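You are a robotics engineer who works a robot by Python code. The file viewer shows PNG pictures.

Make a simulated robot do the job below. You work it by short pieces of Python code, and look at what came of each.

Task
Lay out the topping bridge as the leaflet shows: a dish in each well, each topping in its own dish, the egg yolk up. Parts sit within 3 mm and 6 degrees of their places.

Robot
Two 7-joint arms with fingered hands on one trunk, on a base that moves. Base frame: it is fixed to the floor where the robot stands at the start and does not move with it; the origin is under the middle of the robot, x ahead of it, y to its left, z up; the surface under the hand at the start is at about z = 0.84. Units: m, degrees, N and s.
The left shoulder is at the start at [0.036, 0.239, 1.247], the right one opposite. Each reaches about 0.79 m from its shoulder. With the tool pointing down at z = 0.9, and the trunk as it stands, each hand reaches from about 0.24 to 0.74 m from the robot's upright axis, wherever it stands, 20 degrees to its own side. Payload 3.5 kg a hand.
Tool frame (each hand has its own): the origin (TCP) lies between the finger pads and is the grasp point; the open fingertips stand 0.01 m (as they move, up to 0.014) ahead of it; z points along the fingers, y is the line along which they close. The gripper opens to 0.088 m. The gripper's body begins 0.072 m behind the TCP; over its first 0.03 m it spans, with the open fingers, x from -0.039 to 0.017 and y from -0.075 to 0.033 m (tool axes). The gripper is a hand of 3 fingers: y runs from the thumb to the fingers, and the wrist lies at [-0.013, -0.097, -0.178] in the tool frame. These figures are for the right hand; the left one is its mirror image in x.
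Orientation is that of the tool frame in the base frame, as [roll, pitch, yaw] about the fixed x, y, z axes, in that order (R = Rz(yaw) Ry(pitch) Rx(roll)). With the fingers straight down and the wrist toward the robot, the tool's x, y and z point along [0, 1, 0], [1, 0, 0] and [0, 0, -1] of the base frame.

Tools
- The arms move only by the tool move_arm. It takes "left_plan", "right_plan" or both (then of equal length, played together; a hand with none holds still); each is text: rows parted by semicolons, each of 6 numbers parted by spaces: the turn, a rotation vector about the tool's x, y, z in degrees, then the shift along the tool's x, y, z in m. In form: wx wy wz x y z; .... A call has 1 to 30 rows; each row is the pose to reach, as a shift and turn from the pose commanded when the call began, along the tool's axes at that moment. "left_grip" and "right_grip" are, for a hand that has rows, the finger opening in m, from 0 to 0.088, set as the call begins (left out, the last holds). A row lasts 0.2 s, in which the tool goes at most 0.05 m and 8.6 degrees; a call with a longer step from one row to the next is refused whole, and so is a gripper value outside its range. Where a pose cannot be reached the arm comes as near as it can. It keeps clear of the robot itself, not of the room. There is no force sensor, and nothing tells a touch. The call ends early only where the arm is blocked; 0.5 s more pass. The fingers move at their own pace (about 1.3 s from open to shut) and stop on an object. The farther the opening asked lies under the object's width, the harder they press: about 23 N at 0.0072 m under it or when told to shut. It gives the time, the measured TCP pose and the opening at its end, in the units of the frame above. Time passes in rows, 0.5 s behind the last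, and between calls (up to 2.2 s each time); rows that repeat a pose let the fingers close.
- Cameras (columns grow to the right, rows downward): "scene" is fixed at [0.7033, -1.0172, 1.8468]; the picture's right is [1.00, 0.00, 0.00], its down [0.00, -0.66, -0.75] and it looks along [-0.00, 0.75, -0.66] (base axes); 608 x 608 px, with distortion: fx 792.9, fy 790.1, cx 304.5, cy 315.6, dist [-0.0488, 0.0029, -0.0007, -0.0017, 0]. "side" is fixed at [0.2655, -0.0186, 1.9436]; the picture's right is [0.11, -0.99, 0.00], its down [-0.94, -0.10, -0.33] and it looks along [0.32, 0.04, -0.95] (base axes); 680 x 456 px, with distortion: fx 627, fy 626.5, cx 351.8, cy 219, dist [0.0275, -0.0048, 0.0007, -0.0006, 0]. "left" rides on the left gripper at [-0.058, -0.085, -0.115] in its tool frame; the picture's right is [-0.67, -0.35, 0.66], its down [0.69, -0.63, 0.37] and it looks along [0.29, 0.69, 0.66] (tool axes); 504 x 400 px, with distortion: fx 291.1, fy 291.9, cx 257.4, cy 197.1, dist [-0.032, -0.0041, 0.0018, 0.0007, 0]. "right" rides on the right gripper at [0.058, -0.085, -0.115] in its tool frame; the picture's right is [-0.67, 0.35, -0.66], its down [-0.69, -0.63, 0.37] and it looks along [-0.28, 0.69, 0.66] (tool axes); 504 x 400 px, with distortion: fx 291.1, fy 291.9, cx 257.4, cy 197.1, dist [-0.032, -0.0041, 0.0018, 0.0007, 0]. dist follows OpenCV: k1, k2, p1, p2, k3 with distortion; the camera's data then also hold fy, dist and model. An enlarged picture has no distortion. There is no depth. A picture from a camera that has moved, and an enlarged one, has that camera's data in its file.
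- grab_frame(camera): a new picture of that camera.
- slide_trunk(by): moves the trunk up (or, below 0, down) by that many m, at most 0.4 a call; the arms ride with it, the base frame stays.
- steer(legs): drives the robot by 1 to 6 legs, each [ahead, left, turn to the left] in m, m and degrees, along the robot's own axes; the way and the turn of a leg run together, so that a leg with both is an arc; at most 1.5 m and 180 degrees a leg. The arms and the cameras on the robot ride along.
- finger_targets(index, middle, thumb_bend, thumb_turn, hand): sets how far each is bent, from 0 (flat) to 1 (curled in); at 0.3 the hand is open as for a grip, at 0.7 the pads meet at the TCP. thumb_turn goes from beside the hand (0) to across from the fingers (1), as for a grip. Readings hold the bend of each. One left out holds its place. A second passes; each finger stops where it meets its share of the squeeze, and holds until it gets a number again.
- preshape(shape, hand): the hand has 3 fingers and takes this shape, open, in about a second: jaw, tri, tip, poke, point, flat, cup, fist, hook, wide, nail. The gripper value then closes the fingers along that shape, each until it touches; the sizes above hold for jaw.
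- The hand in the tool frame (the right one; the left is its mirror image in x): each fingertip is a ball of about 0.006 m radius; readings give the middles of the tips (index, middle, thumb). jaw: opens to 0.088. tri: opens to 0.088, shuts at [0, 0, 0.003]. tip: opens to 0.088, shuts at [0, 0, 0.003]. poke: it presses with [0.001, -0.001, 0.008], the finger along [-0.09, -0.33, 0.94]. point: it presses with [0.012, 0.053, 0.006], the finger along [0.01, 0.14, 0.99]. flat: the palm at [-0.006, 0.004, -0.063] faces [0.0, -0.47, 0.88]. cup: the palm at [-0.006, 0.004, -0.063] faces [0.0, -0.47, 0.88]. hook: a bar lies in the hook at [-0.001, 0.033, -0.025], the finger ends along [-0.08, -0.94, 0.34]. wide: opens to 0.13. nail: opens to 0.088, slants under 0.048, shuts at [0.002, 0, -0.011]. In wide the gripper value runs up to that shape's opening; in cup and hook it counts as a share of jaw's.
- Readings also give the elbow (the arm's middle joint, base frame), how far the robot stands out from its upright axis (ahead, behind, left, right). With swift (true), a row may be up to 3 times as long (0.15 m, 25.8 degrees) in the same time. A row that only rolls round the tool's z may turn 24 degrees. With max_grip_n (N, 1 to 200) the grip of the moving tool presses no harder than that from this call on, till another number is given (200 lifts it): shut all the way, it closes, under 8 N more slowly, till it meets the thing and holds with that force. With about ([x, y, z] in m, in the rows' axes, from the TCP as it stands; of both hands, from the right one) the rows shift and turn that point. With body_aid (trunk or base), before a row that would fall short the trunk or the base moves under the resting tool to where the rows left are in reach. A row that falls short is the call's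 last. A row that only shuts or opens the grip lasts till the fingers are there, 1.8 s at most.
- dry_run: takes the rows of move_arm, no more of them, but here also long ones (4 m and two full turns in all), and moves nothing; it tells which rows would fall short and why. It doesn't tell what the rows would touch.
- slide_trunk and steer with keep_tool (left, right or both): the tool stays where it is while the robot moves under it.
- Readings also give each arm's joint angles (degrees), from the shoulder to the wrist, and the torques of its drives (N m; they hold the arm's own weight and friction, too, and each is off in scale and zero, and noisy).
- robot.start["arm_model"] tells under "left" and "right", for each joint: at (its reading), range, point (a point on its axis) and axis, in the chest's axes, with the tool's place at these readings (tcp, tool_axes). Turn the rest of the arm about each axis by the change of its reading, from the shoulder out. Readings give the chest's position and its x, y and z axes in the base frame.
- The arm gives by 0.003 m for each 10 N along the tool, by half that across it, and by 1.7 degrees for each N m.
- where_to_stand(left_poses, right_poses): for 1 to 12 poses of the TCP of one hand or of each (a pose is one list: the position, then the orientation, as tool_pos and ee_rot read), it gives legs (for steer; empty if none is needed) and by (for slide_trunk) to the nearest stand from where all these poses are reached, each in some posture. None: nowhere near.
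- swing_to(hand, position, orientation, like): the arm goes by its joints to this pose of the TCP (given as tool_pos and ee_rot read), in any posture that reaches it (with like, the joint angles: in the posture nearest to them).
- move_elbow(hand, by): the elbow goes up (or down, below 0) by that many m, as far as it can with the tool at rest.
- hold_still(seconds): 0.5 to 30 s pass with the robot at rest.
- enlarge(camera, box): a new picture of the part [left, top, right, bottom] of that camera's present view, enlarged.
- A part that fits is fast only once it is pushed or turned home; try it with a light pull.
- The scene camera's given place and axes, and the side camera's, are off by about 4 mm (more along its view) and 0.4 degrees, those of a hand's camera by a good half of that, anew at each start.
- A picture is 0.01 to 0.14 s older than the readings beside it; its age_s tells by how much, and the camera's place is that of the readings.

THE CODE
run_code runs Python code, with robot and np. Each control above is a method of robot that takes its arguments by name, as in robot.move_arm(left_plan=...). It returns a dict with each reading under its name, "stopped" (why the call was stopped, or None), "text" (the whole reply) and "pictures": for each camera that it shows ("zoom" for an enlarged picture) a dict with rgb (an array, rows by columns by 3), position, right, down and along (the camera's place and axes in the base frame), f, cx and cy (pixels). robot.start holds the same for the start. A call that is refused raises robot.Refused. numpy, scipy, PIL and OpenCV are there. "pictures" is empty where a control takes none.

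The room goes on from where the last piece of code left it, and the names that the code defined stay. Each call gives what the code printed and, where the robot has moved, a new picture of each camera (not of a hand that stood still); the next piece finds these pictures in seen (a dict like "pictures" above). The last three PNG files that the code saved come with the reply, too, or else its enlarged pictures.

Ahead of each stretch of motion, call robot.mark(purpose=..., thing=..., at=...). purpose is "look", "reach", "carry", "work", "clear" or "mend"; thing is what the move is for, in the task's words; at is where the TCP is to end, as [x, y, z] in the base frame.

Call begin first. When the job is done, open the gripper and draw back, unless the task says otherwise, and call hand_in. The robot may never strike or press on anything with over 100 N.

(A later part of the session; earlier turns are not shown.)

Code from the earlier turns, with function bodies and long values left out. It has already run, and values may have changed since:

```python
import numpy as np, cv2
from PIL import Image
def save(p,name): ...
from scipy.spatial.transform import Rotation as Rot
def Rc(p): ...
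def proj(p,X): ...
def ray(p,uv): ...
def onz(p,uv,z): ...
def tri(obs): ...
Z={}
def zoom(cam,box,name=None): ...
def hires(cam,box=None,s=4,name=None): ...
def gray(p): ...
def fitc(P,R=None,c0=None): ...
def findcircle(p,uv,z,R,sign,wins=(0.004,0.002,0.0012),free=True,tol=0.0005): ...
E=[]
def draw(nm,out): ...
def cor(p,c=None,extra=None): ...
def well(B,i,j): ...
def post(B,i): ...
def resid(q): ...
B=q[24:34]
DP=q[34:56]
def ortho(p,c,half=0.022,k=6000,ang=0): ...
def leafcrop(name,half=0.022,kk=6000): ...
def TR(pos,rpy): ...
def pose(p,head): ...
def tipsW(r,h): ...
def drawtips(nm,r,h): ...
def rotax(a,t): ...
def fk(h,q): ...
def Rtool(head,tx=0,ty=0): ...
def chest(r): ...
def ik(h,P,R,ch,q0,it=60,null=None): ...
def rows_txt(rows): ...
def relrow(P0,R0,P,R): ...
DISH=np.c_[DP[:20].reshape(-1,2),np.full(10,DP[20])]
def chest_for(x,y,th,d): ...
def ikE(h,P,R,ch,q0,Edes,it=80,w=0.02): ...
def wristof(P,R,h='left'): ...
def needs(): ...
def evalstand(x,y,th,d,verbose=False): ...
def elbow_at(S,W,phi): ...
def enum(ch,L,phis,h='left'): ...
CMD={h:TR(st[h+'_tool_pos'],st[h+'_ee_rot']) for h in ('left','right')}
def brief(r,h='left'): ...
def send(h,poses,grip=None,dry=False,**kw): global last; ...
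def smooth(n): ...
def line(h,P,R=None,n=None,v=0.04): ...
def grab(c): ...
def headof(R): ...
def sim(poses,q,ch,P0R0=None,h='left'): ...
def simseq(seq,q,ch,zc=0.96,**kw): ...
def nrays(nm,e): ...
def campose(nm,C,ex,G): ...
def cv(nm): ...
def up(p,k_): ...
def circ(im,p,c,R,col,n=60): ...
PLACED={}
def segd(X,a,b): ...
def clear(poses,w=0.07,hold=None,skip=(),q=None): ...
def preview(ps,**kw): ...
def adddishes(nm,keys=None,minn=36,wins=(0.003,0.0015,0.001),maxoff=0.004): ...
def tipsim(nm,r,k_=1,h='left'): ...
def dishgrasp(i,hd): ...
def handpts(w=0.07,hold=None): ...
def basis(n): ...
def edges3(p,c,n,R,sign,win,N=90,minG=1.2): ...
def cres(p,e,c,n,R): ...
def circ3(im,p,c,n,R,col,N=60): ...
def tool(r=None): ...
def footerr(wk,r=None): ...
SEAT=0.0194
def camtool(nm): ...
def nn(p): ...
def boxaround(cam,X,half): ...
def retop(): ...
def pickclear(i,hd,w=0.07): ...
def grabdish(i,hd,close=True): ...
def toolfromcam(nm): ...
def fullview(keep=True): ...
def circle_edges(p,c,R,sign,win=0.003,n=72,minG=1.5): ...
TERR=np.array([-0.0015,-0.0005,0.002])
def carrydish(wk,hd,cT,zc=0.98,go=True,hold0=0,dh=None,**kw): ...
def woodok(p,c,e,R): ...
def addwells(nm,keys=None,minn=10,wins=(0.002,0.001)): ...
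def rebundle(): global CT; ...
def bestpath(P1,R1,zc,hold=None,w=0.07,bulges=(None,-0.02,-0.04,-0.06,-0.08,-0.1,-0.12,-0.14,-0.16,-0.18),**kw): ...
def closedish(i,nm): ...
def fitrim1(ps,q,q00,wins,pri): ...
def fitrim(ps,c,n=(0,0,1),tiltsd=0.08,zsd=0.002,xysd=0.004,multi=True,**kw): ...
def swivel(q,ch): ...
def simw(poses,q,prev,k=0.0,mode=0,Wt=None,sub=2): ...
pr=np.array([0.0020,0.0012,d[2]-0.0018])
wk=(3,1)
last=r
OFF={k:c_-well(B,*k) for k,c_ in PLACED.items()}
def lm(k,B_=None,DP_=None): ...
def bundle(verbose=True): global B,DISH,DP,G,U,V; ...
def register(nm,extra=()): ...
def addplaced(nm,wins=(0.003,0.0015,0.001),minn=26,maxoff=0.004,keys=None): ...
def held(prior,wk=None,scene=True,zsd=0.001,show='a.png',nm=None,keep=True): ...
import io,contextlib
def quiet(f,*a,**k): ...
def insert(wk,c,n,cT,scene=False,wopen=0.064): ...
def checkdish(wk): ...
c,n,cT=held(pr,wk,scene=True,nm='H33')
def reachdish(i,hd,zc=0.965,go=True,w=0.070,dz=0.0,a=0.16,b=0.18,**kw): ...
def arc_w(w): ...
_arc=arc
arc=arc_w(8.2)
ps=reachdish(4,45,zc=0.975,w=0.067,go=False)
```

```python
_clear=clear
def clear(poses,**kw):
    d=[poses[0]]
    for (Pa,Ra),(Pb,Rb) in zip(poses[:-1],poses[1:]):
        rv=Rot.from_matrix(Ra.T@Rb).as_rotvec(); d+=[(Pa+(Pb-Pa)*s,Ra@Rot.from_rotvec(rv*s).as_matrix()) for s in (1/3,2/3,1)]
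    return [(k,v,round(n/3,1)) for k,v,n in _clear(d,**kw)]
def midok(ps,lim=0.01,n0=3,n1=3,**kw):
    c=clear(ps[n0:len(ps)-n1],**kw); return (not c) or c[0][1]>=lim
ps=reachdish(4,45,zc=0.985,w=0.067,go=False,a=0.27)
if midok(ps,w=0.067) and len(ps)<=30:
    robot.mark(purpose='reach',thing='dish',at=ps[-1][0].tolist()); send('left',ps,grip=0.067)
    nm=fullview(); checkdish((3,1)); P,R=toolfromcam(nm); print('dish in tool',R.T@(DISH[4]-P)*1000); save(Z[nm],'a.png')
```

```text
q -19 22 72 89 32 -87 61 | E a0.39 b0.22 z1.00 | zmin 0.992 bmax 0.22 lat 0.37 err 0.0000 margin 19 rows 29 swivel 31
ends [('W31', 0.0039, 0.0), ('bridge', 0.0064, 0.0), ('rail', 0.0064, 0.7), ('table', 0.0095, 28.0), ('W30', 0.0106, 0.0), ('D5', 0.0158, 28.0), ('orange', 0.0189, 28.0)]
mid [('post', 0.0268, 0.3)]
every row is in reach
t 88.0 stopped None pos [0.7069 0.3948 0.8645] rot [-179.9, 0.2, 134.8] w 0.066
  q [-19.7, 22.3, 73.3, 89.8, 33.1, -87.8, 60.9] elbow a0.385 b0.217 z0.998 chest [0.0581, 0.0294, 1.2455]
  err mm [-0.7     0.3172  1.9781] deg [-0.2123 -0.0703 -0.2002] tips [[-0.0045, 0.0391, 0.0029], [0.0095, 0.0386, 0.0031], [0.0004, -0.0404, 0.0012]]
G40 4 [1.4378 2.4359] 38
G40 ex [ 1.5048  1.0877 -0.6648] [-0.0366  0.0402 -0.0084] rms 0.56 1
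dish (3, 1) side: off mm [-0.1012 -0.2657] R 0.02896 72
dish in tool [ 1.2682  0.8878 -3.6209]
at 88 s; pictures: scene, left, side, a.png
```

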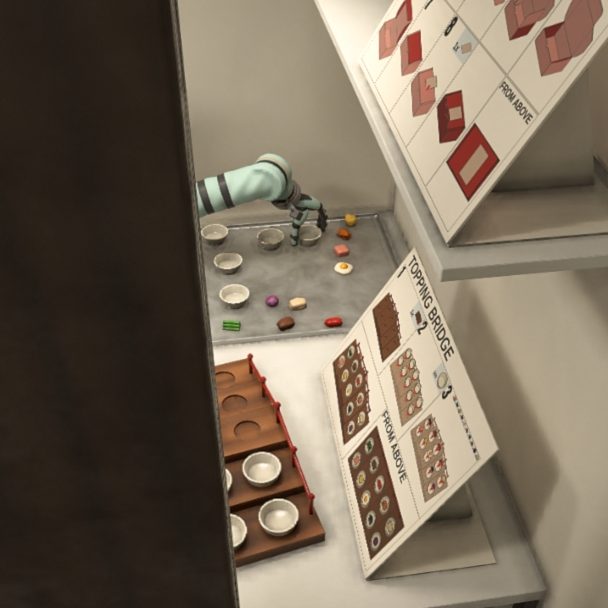

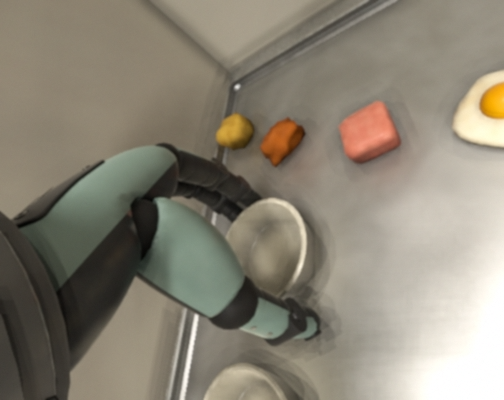

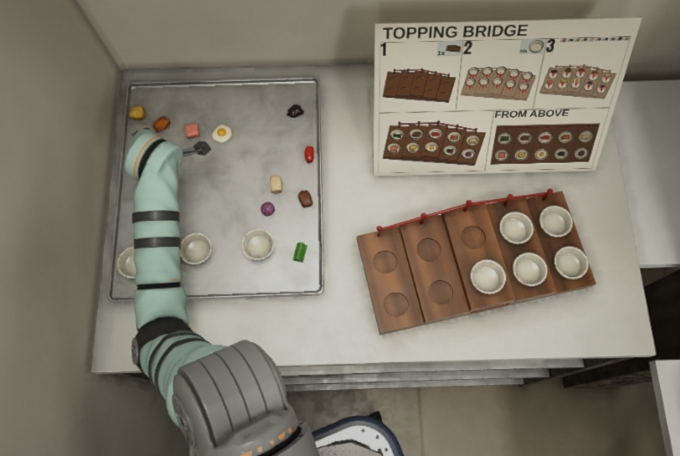

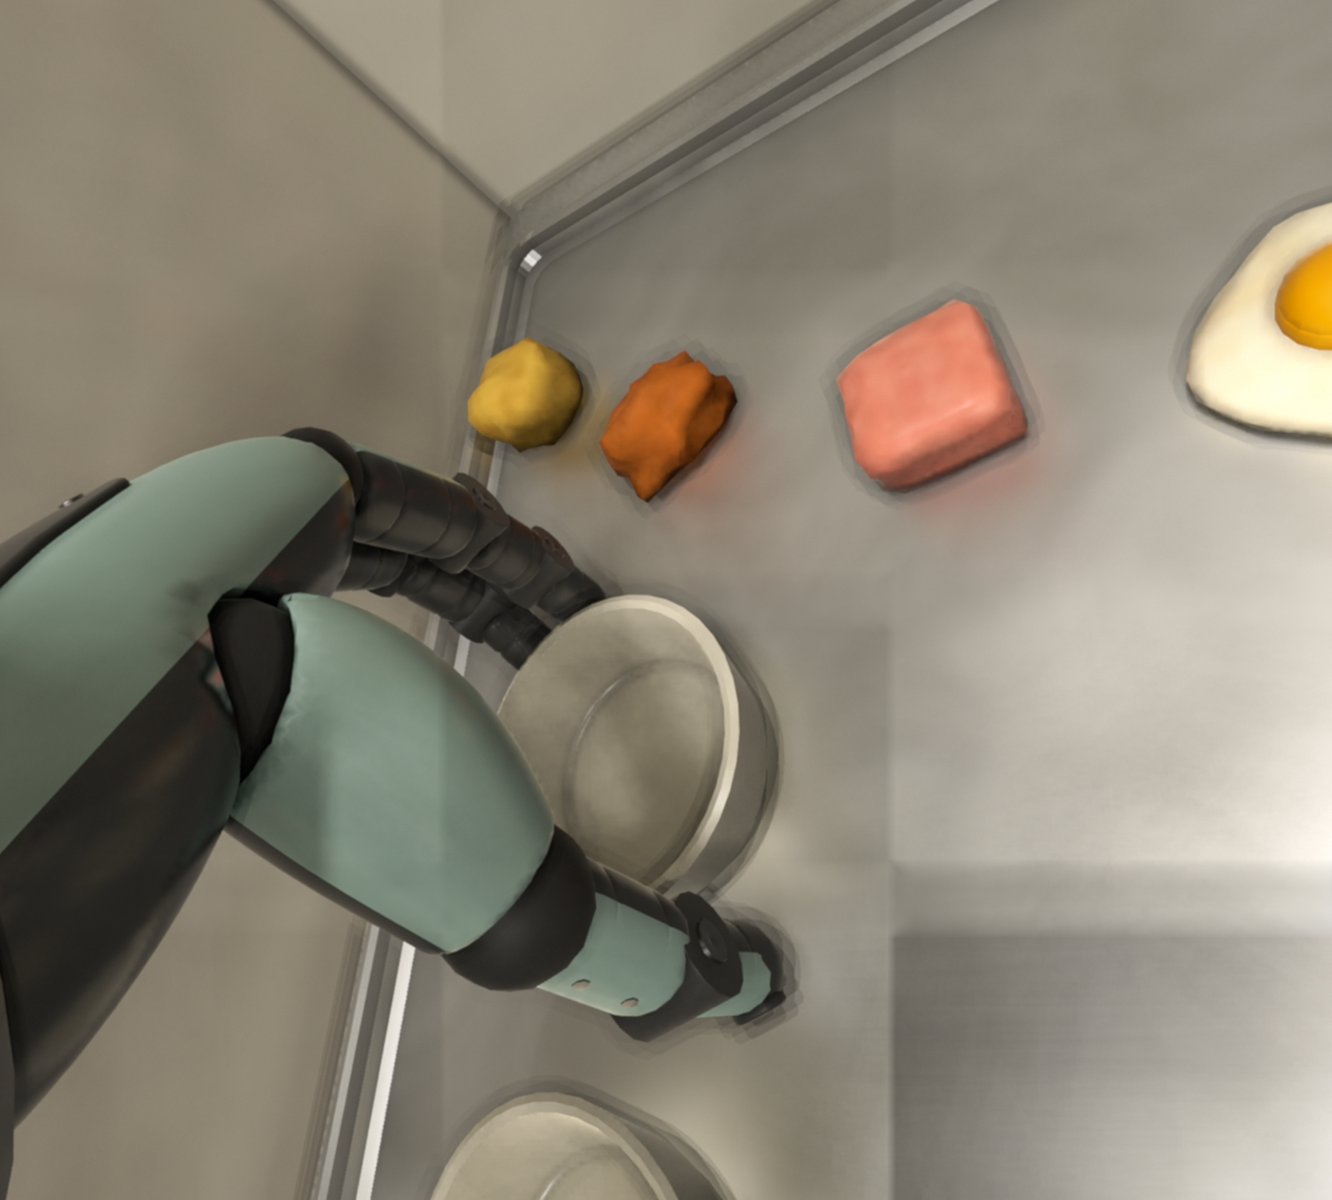

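```python
adddishes(nm,keys=[5],minn=15,wins=(0.0015,0.001)); register(nm)
d=closedish(4,nm)
pr=np.array([0.0020,0.001,d[2]-0.0018]); wk=(2,1)
ps=carrydish(wk,-55,pr,zc=0.985,go=False)
if midok(ps,w=0.05,hold='dish'):
    robot.mark(purpose='carry',thing='dish',at=(ps[-1][0]-[0,0,.01]).tolist()); send('left',ps)
    c,n,cT=quiet(held,pr,wk,scene=True)
```

```text
G40 5 [0.2629 0.0694] 19
G40 ex [ 1.458   1.1107 -1.0177] [-0.0439  0.0399 -0.0229] rms 0.49 2
dish in tool mm [ 1.3089  1.0701 -3.4293]
t 89.3 stopped None pos [0.7069 0.3948 0.8644] rot [-179.9, 0.3, 134.8] w 0.0473
  q [-19.7, 22.3, 73.3, 89.8, 33.1, -87.7, 60.9] elbow a0.385 b0.217 z0.998 chest [0.0581, 0.0294, 1.2455]
  err mm [-0.7     0.3172  1.8781] deg [-0.2831 -0.1409 -0.2003] tips [[-0.0051, 0.0286, 0.0033], [0.0091, 0.0289, 0.0043], [0.0002, -0.031, 0.0017]]
q 10 17 17 111 50 -103 30 | E a0.41 b0.04 z0.97 | zmin 0.961 bmax 0.22 lat 0.34 err 0.0000 margin 11 rows 22
path [('bridge', 0.0013, 21.0), ('post', 0.0157, 18.0), ('rail', 0.0185, 21.0), ('W31', 0.0194, 21.0), ('D5', 0.0219, 0.0), ('W20', 0.0221, 20.0)]
mid [('post', 0.0279, 13.0), ('rail', 0.0285, 13.0)]
seated+open [('bridge', 0.0038, 0.0), ('W31', 0.0093, 0.0), ('rail', 0.0181, 0.0)]
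every row is in reach
t 94.4 stopped None pos [ 0.6079 -0.1898  0.9202] rot [-180.0, 0.0, 34.9] w 0.0454
  q [9.5, 18.2, 17.6, 112.7, 51.6, -104.0, 32.0] elbow a0.420 b0.040 z0.967 chest [0.0578, 0.0267, 1.2453]
  err mm [-1.7483  0.0751  1.8869] deg [ 0.   0.  -0.1] tips [[-0.0052, 0.0288, 0.0029], [0.0099, 0.0279, 0.0025], [-0.0007, -0.0306, 0.0015]]
H42 ex [-1.4303 -0.488   0.2331] [ 0.0147 -0.0258  0.0026] rms 0.27 5
H42 ex [-1.287  -0.3952  0.0716] [ 0.0273 -0.0563 -0.0512] rms 0.3 6
held: tool mm [ 1.6979  0.517  -5.6177] tilt [1.5999 0.0686] [165]
foot err mm [-0.7351  0.6263  6.1651] rim over seat 10.255909700976979
at 94 s; pictures: scene, left, side, a.png
```

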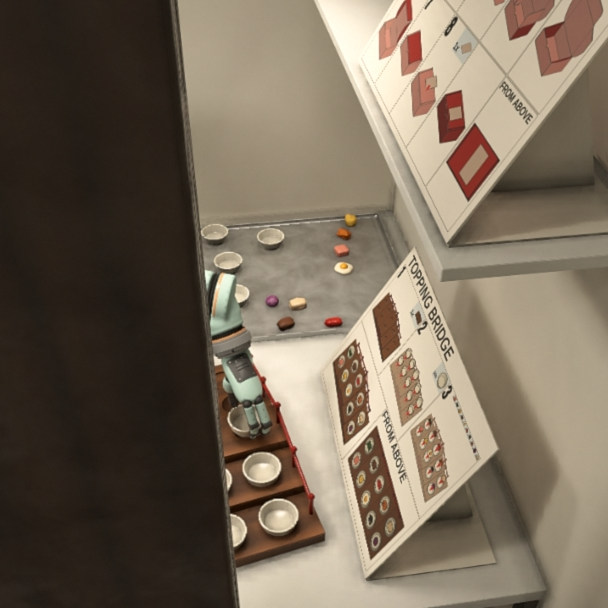

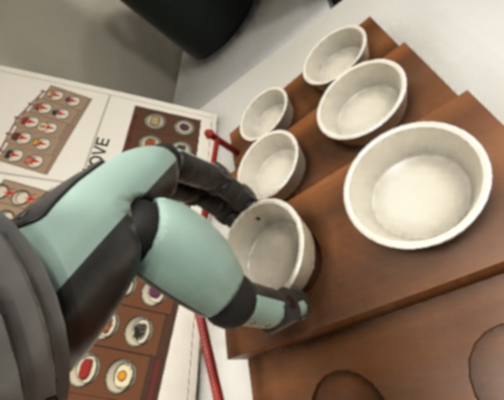

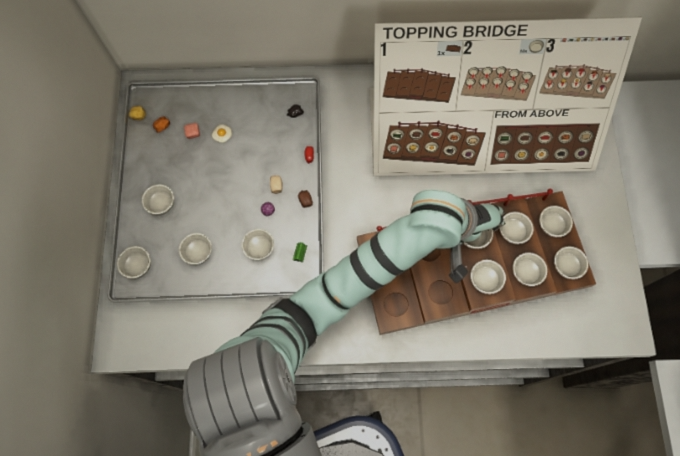

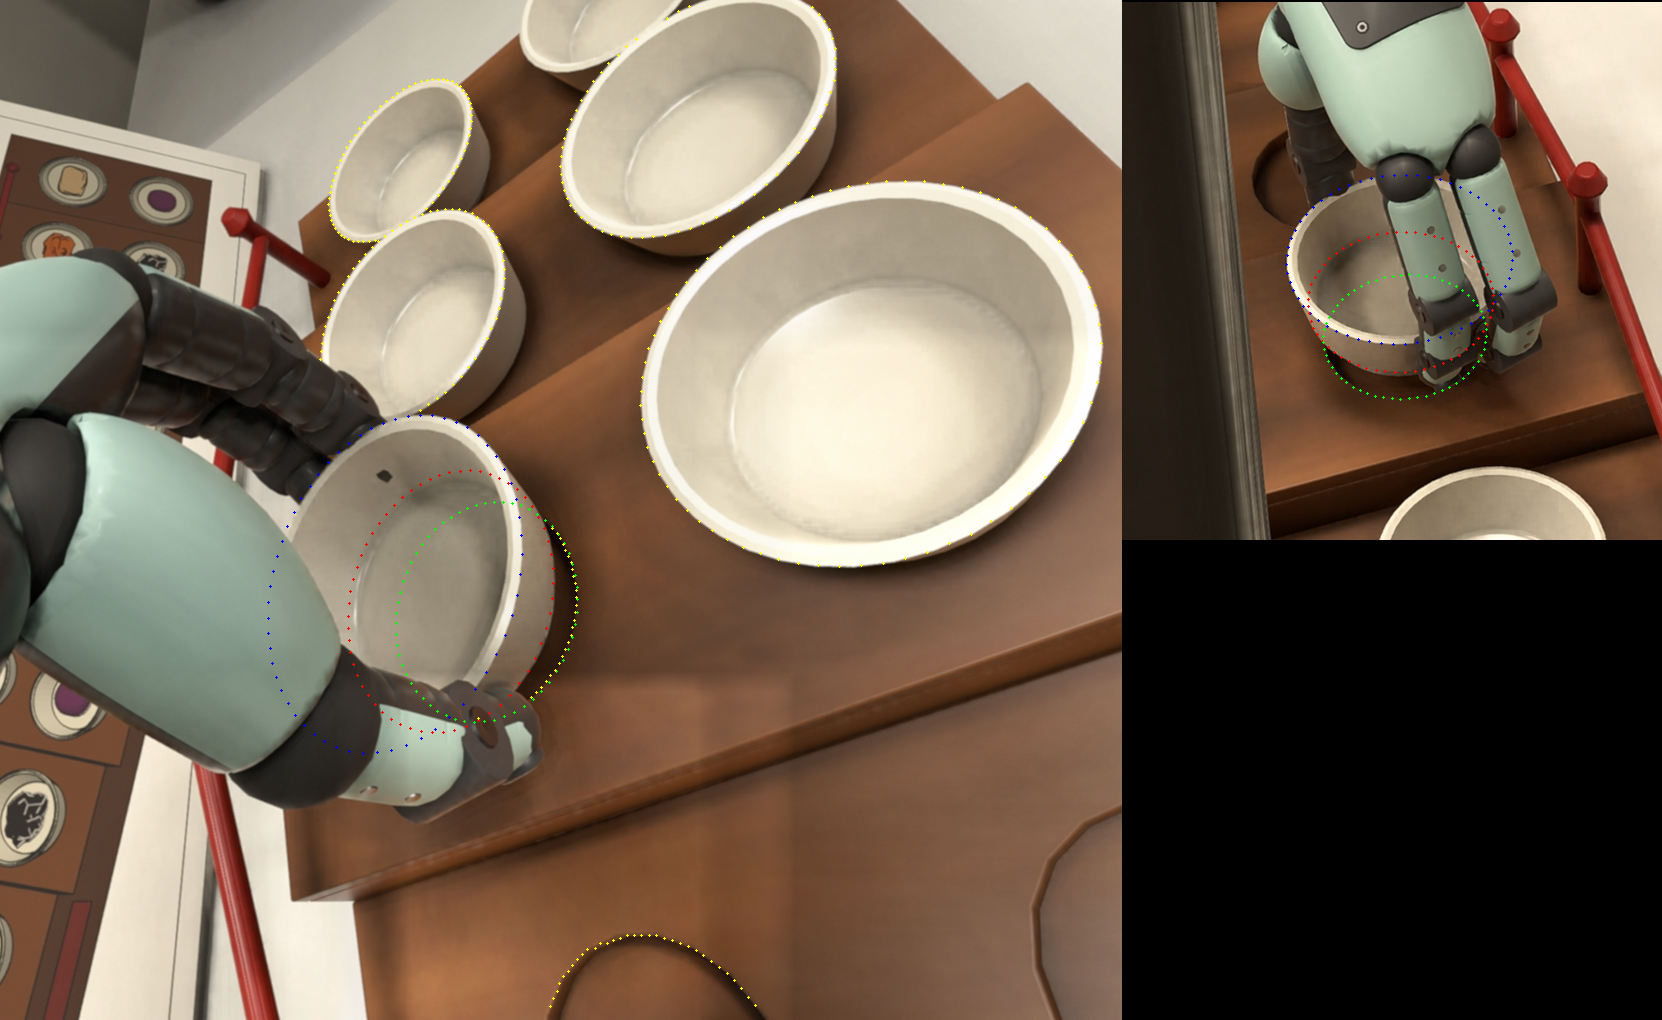

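```python
if insert(wk,c,n,cT,scene=True):
    ps=reachdish(5,38,zc=0.965,w=0.068,go=False,a=0.2)
```

```text
t 95.5 stopped None pos [ 0.6081 -0.1907  0.9094] rot [179.9, 0.0, 34.9] w 0.0453
  q [8.8, 18.0, 17.0, 111.5, 50.1, -101.2, 30.6] elbow a0.413 b0.044 z0.964 chest [0.0576, 0.027, 1.2453]
  err mm [-2.1134 -0.1584  1.9428] deg [-0.082  -0.0573 -0.1   ] tips [[-0.0052, 0.0288, 0.0029], [0.0099, 0.0279, 0.0025], [-0.0007, -0.0306, 0.0015]]
H44 ex [-0.5514 -0.3269  0.5318] [-0.0085 -0.0206 -0.0611] rms 0.22 5
H44 ex [-0.5665 -0.304   0.5193] [-0.0036 -0.0165 -0.0736] rms 0.23 5
held: tool mm [ 1.5124  0.1393 -5.9784] tilt [ 0.547 -0.475] [167]
foot err mm [-0.7212  0.3605 -3.8701] rim over seat 0.22802931133444893
seated True
t 96.7 stopped None pos [ 0.609  -0.1903  0.9085] rot [-180.0, 0.0, 34.9] w 0.0631
  q [8.7, 18.0, 17.0, 111.4, 50.1, -101.0, 30.4] elbow a0.413 b0.044 z0.964 chest [0.0577, 0.0269, 1.2453]
  err mm [-1.2134  0.2416  1.0428] deg [ 0.   0.  -0.1] tips [[-0.0048, 0.0371, 0.0031], [0.0102, 0.0378, 0.0029], [-0.0002, -0.0392, 0.0023]]
H46 ex [-0.2845 -0.0423 -0.2418] [-0.0098 -0.0495 -0.0328] rms 0.21 5
H46 ex [-0.2883 -0.0235 -0.2553] [-0.0061 -0.0482 -0.043 ] rms 0.21 5
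held: tool mm [ 0.9222 -0.016  -6.781 ] tilt [0.0753 0.0992] [178]
foot err mm [-0.6103  0.3116 -4.0618] rim over seat 0.03811291220709445
q -24 7 75 107 38 -87 52 | E a0.31 b0.22 z0.98 | zmin 0.964 bmax 0.23 lat 0.30 err 0.0000 margin 12 rows 21 swivel 33
ends [('post', 0.0025, 2.7), ('W21', 0.0047, 0.0), ('bridge', 0.008, 0.0), ('table', 0.0095, 20.0), ('W31', 0.0106, 0.0), ('rail', 0.0124, 2.7)]
mid []
every row is in reach
at 97 s; pictures: scene, left, side, a.png
```

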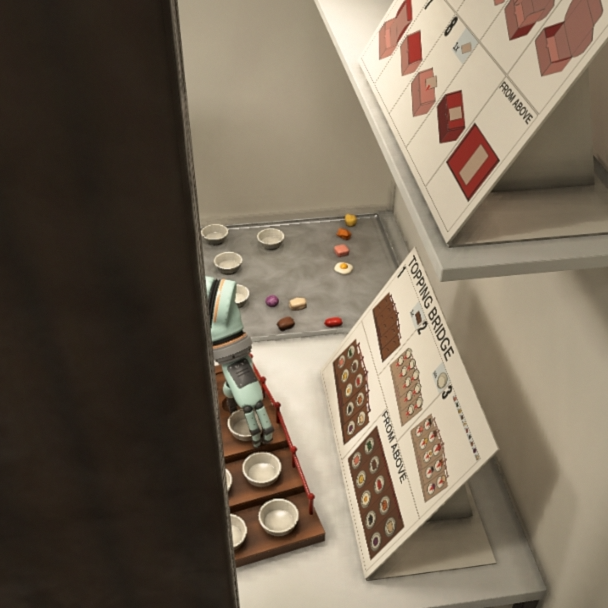

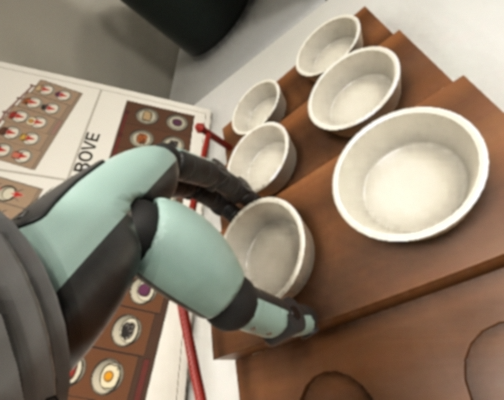

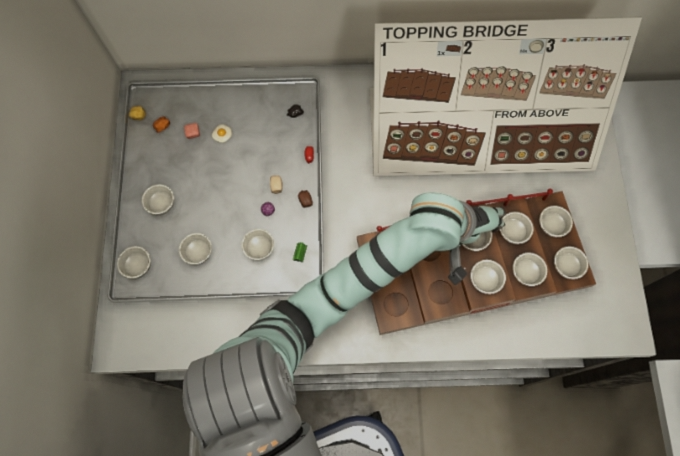

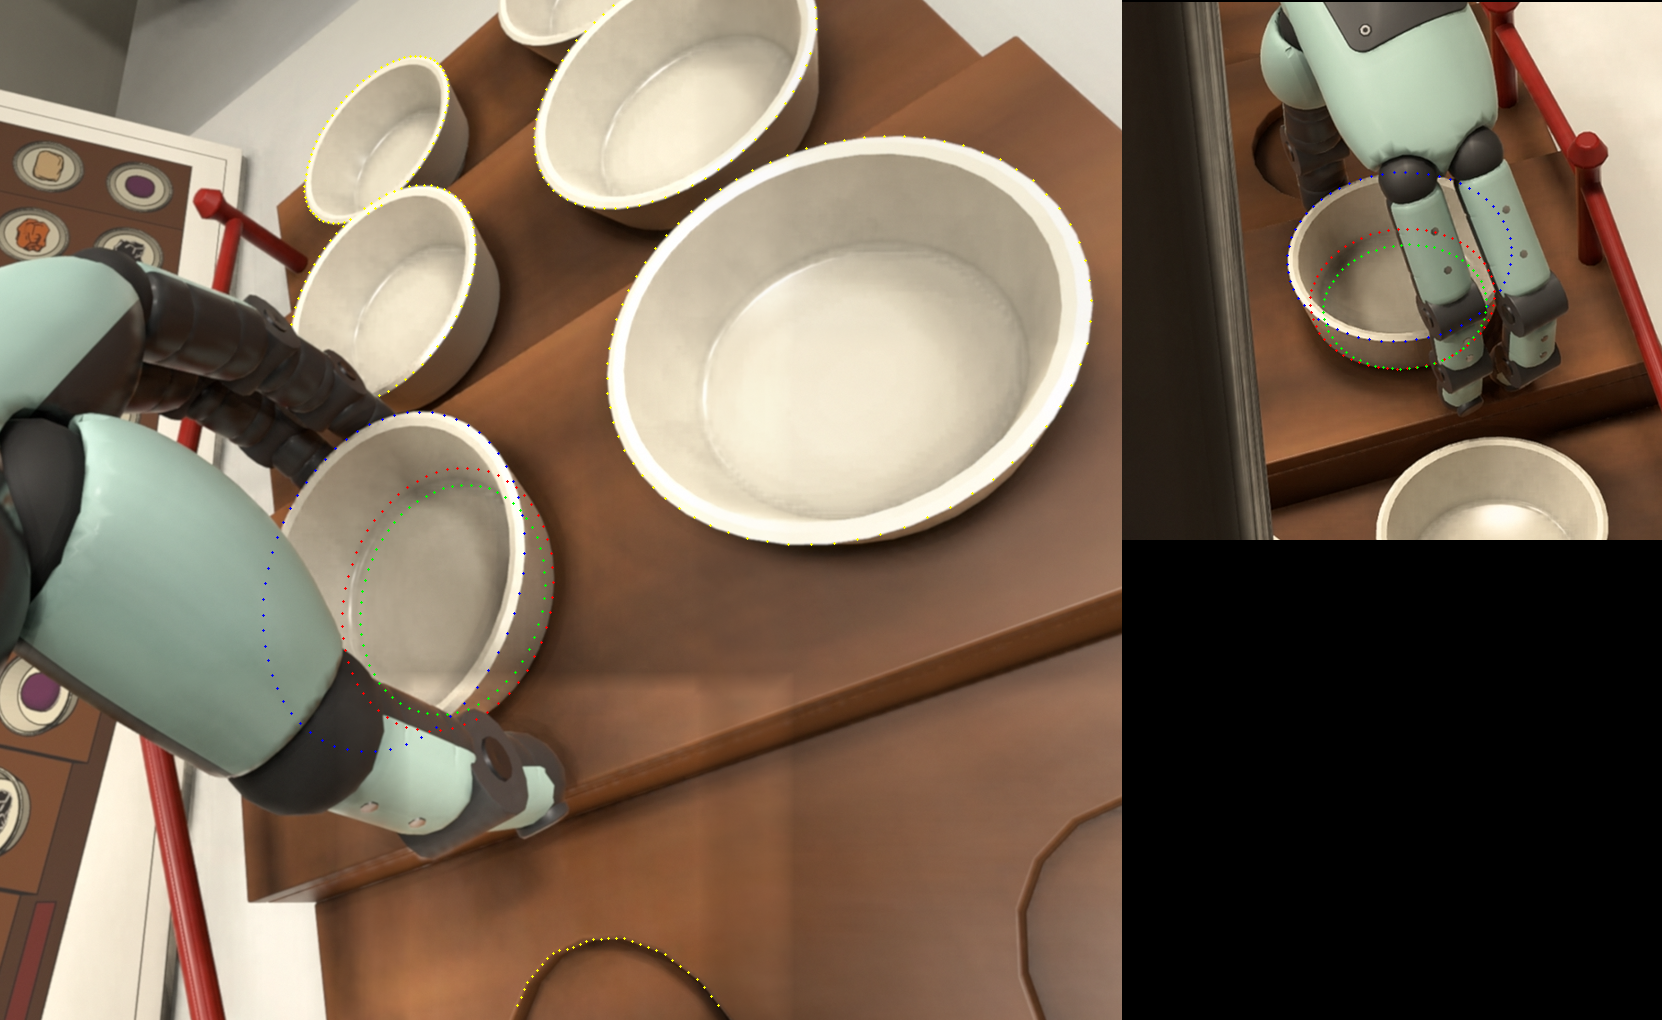

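```python
ps=reachdish(5,42,zc=0.978,w=0.068,go=False,a=0.28)
if midok(ps,w=0.068,n0=2,lim=0.009):
    robot.mark(purpose='reach',thing='dish',at=ps[-1][0].tolist()); send('left',ps,grip=0.068)
    nm=fullview(); checkdish((2,1)); P,R=toolfromcam(nm); print('dish in tool',R.T@(DISH[5]-P)*1000); save(Z[nm],'a.png')
    for hd_ in (53,58,63,68): print(hd_,clear([(well(B,1,1)+[0,0,0.0138]-Rtool(hd_)@[0.002,0.001,0],Rtool(hd_))],w=0.063,q=np.array([20,-4,22,103,11,-152,140.])))
```

```text
q -23 7 75 107 35 -89 57 | E a0.31 b0.22 z0.98 | zmin 0.964 bmax 0.22 lat 0.30 err 0.0000 margin 11 rows 22 swivel 32
ends [('W21', 0.0047, 0.0), ('bridge', 0.0081, 0.0), ('table', 0.0095, 21.0), ('W31', 0.0107, 0.0), ('rail', 0.0155, 0.0), ('post', 0.0234, 3.7)]
mid [('post', 0.0265, 0.0)]
every row is in reach
t 101.4 stopped None pos [0.6274 0.3806 0.8631] rot [-180.0, 0.1, 131.9] w 0.0672
  q [-23.4, 7.6, 76.2, 107.7, 36.6, -90.4, 56.5] elbow a0.310 b0.214 z0.979 chest [0.057, 0.0305, 1.2441]
  err mm [0.0219 0.857  0.5781] deg [-0.0744 -0.0668 -0.1   ] tips [[-0.0059, 0.0402, 0.0026], [0.009, 0.0399, 0.0033], [-0.0002, -0.0414, 0.0023]]
G48 5 [ 0.5074 -0.199 ] 41
G48 ex [-0.2168  0.4211 -0.1746] [-0.0118 -0.015   0.0013] rms 0.25 1
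dish (2, 1) side: off mm [-0.5114  0.337 ] R 0.02896 72
dish in tool [ 0.9461 -0.465  -4.1216]
53 [('rail', 0.0028, 0.0), ('bridge', 0.0038, 0.0), ('post', 0.0043, 0.0), ('W21', 0.026, 0.0)]
58 [('bridge', 0.0038, 0.0), ('rail', 0.0039, 0.0), ('post', 0.008, 0.0), ('W21', 0.0222, 0.0), ('W20', 0.0298, 0.0)]
63 [('bridge', 0.0015, 0.0), ('rail', 0.0054, 0.0), ('post', 0.0118, 0.0), ('W21', 0.0185, 0.0), ('W20', 0.0297, 0.0)]
68 [('bridge', -0.0003, 0.0), ('rail', 0.0074, 0.0), ('W21', 0.0148, 0.0), ('post', 0.0156, 0.0)]
at 101 s; pictures: scene, left, side, a.png
```

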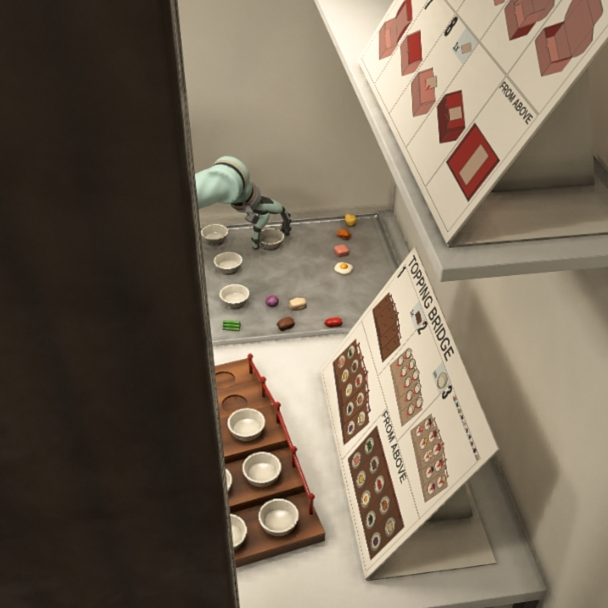

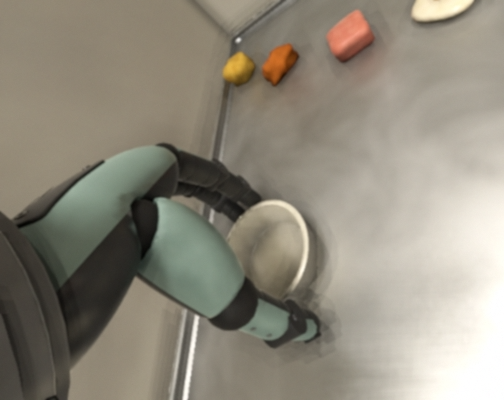

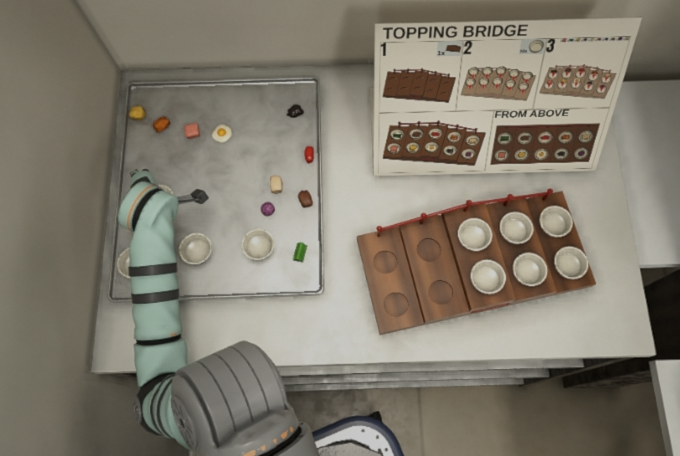

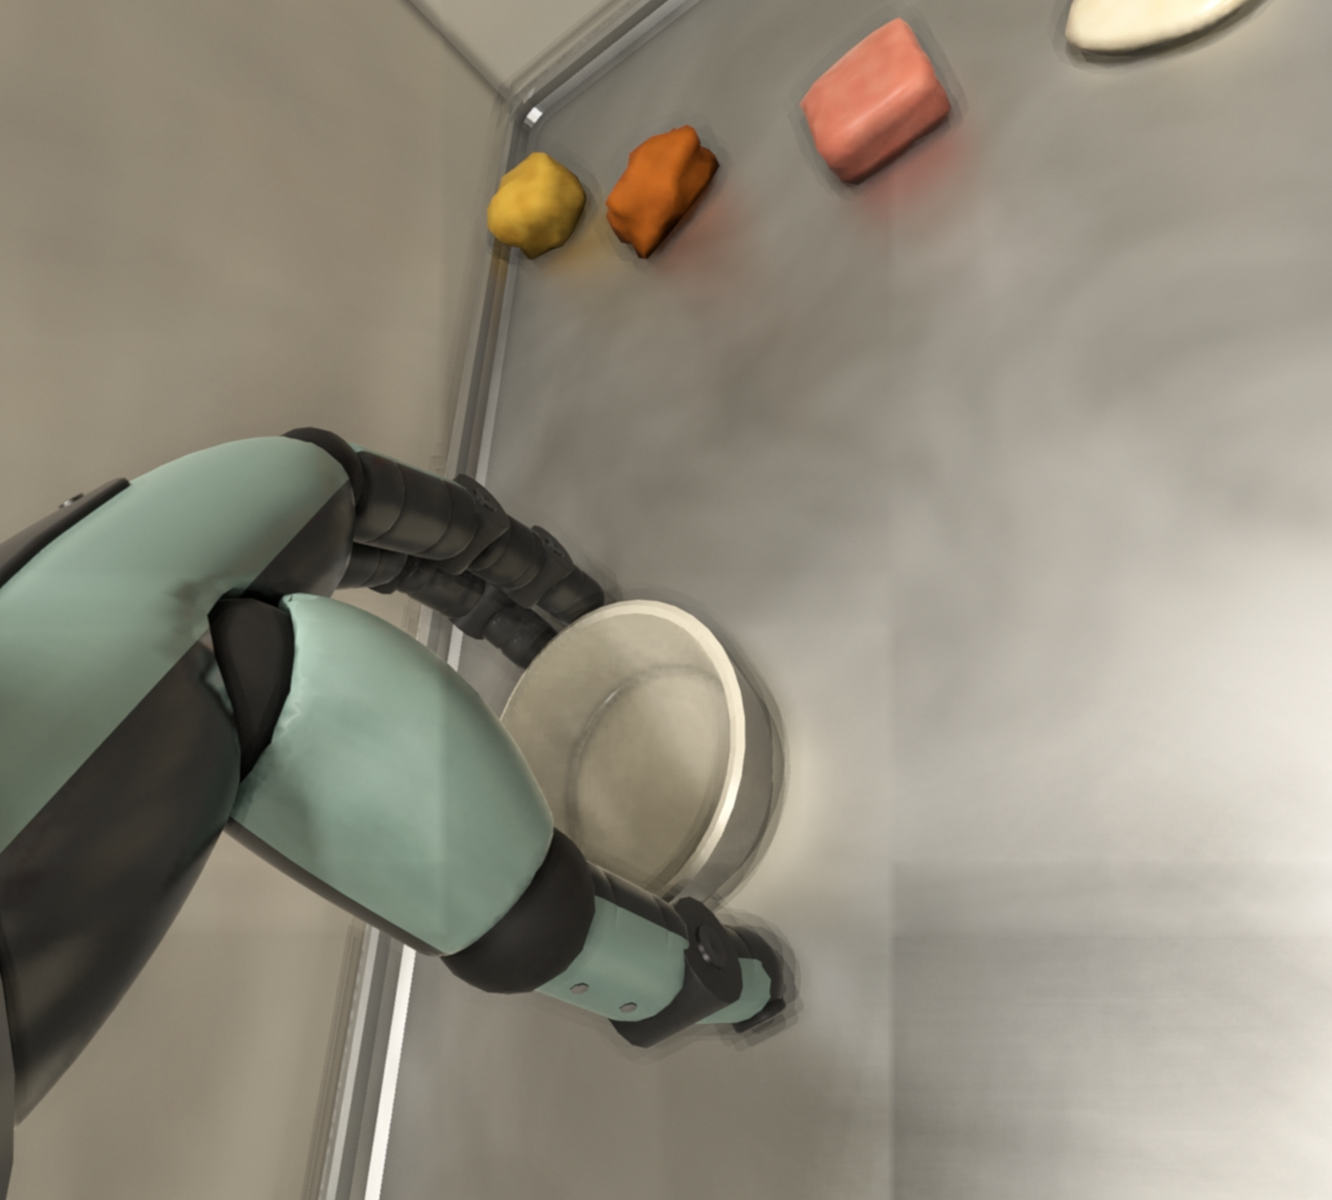

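```python
d=closedish(5,nm)
pr=np.array([0.0018,0.0006,d[2]-0.0018]); wk=(1,1)
ps=carrydish(wk,59,pr,zc=0.965,go=False)
print(np.array([np.r_[p,headof(R)] for p,R in ps]))
```

```text
dish in tool mm [ 0.9461 -0.465  -4.1216]
t 103.1 stopped None pos [0.6274 0.3805 0.8632] rot [-180.0, 0.1, 131.9] w 0.0472
  q [-23.4, 7.5, 76.3, 107.7, 36.6, -90.4, 56.5] elbow a0.310 b0.214 z0.979 chest [0.057, 0.0304, 1.2441]
  err mm [0.0219 0.757  0.6781] deg [-0.0744 -0.0668 -0.1   ] tips [[-0.0052, 0.0302, 0.0029], [0.0084, 0.0297, 0.0028], [0.0003, -0.0298, 0.0015]]
q 28 -13 34 101 -10 -139 128 | E a0.29 b-0.09 z0.98 | zmin 0.952 bmax 0.22 lat 0.17 err 0.0000 margin 10 rows 20
path [('bridge', 0.0006, 19.0), ('rail', 0.0064, 19.0), ('post', 0.0093, 19.0), ('W21', 0.0202, 19.0)]
mid [('post', 0.018, 11.0), ('rail', 0.0239, 11.0)]
seated+open [('bridge', 0.0031, 0.0), ('rail', 0.0046, 0.0), ('post', 0.0089, 0.0), ('W21', 0.0218, 0.0)]
every row is in reach
[[ 0.6274  0.3797  0.8691 42.    ]
 [ 0.6274  0.3797  0.8834 42.    ]
 [ 0.6283  0.3769  0.9053 42.0818]
 [ 0.6352  0.3527  0.9264 42.7723]
 [ 0.6428  0.3203  0.9416 43.7147]
 [ 0.6488  0.286   0.9524 44.7417]
 [ 0.6531  0.2504  0.9598 45.8349]
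 [ 0.6553  0.2142  0.9641 46.9863]
 [ 0.6556  0.1777  0.965  48.1872]
 [ 0.6539  0.1411  0.965  49.4283]
 [ 0.6503  0.1048  0.965  50.704 ]
 [ 0.6448  0.0686  0.965  52.0072]
 [ 0.6377  0.0328  0.965  53.3283]
 [ 0.6288 -0.0027  0.9645 54.6558]
 [ 0.6184 -0.0376  0.9611 55.9723]
 [ 0.6064 -0.0714  0.9541 57.2539]
 [ 0.5935 -0.1032  0.9417 58.4564]
 [ 0.587  -0.1176  0.9204 59.    ]
 [ 0.587  -0.1176  0.9062 59.    ]
 [ 0.587  -0.1176  0.8996 59.    ]]
at 103 s; pictures: scene, left, side
```

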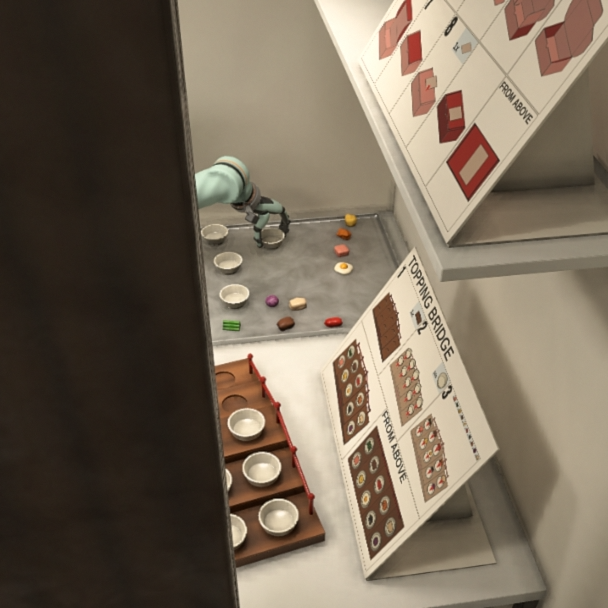

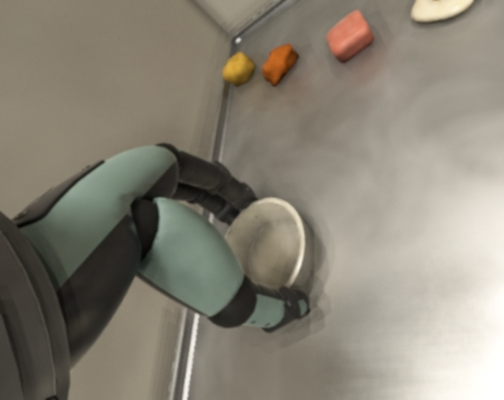

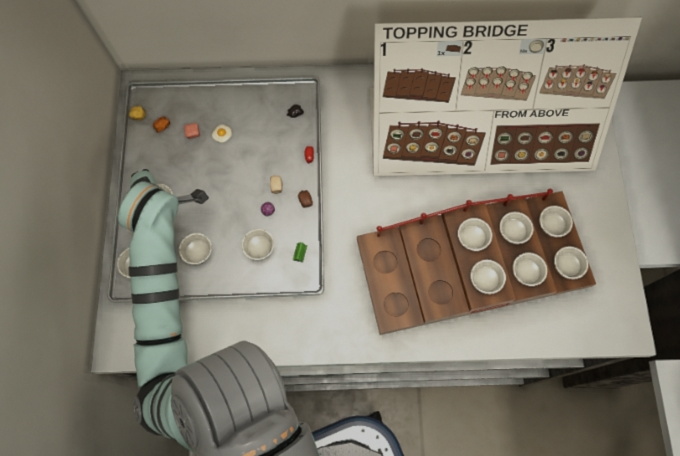

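```python
def carrydish(wk,hd,cT,zc=0.98,go=True,a=0.16,b=0.22,lim=0.009,**kw):
    R=Rtool(hd); P=well(B,*wk)+[0,0,0.0235+0.006]-R@cT-TERR
    ps=bestpath(P,R,zc,hold='dish',w=0.05,a=a,b=b,v=0.04,**kw)
    q,t=sim(ps,np.array(last['left_joint angles']),chest(last),CMD['left']); print(t,'swivel',round(swivel(q,chest(last))))
    print('path',clear(ps,w=0.05,hold='dish',skip=('table',))[:6]); print('mid',clear(ps[3:-3],w=0.05,hold='dish')[:4])
    print('seated+open',clear([(P+TERR-[0,0,0.0105],R)],w=0.062,q=q)[:4])
    t=send('left',ps,dry=True).split('\n')[0]; print(t)
    if go and t.startswith('every') and midok(ps,w=0.05,hold='dish',lim=lim):
        robot.mark(purpose='carry',thing='dish',at=(P-[0,0,0.01]).tolist()); send('left',ps); return True
    return False
if carrydish(wk,59,pr,zc=0.968,b=0.27): c,n,cT=quiet(held,pr,wk,scene=True)
```

```text
q 28 -13 34 101 -10 -139 127 | E a0.29 b-0.09 z0.98 | zmin 0.952 bmax 0.22 lat 0.17 err 0.0000 margin 9 rows 21 swivel -25
path [('bridge', 0.0006, 20.0), ('rail', 0.0064, 20.0), ('post', 0.0093, 20.0), ('W21', 0.0202, 20.0)]
mid [('post', 0.0183, 13.7), ('rail', 0.024, 14.0), ('W21', 0.0242, 14.0), ('bridge', 0.0299, 14.0)]
seated+open [('bridge', 0.0031, 0.0), ('rail', 0.0046, 0.0), ('post', 0.0089, 0.0), ('W21', 0.0218, 0.0)]
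every row is in reach
t 108.3 stopped None pos [ 0.5855 -0.1174  0.9015] rot [-180.0, 0.1, 148.5] w 0.0462
  q [22.9, -5.3, 24.1, 103.4, 17.2, -161.8, 150.6] elbow a0.321 b-0.062 z0.969 chest [0.0577, 0.0262, 1.2435]
  err mm [-1.549   0.1621  1.8988] deg [-0.0519 -0.0855 -0.5   ] tips [[-0.0047, 0.0289, 0.0028], [0.0084, 0.0297, 0.0028], [0.0003, -0.0298, 0.0015]]
H50 ex [ 1.5499  0.4501 -0.6016] [0.0055 0.0269 0.0446] rms 0.34 3
H50 ex [ 1.6144  0.3817 -0.7296] [-0.006   0.0541  0.0981] rms 0.37 4
held: tool mm [ 1.1154  0.8447 -5.6946] tilt [2.0887 0.9089] [154]
foot err mm [ 0.4488 -0.6677  5.9776] rim over seat 10.059049078288556
at 108 s; pictures: scene, left, side, a.png
```

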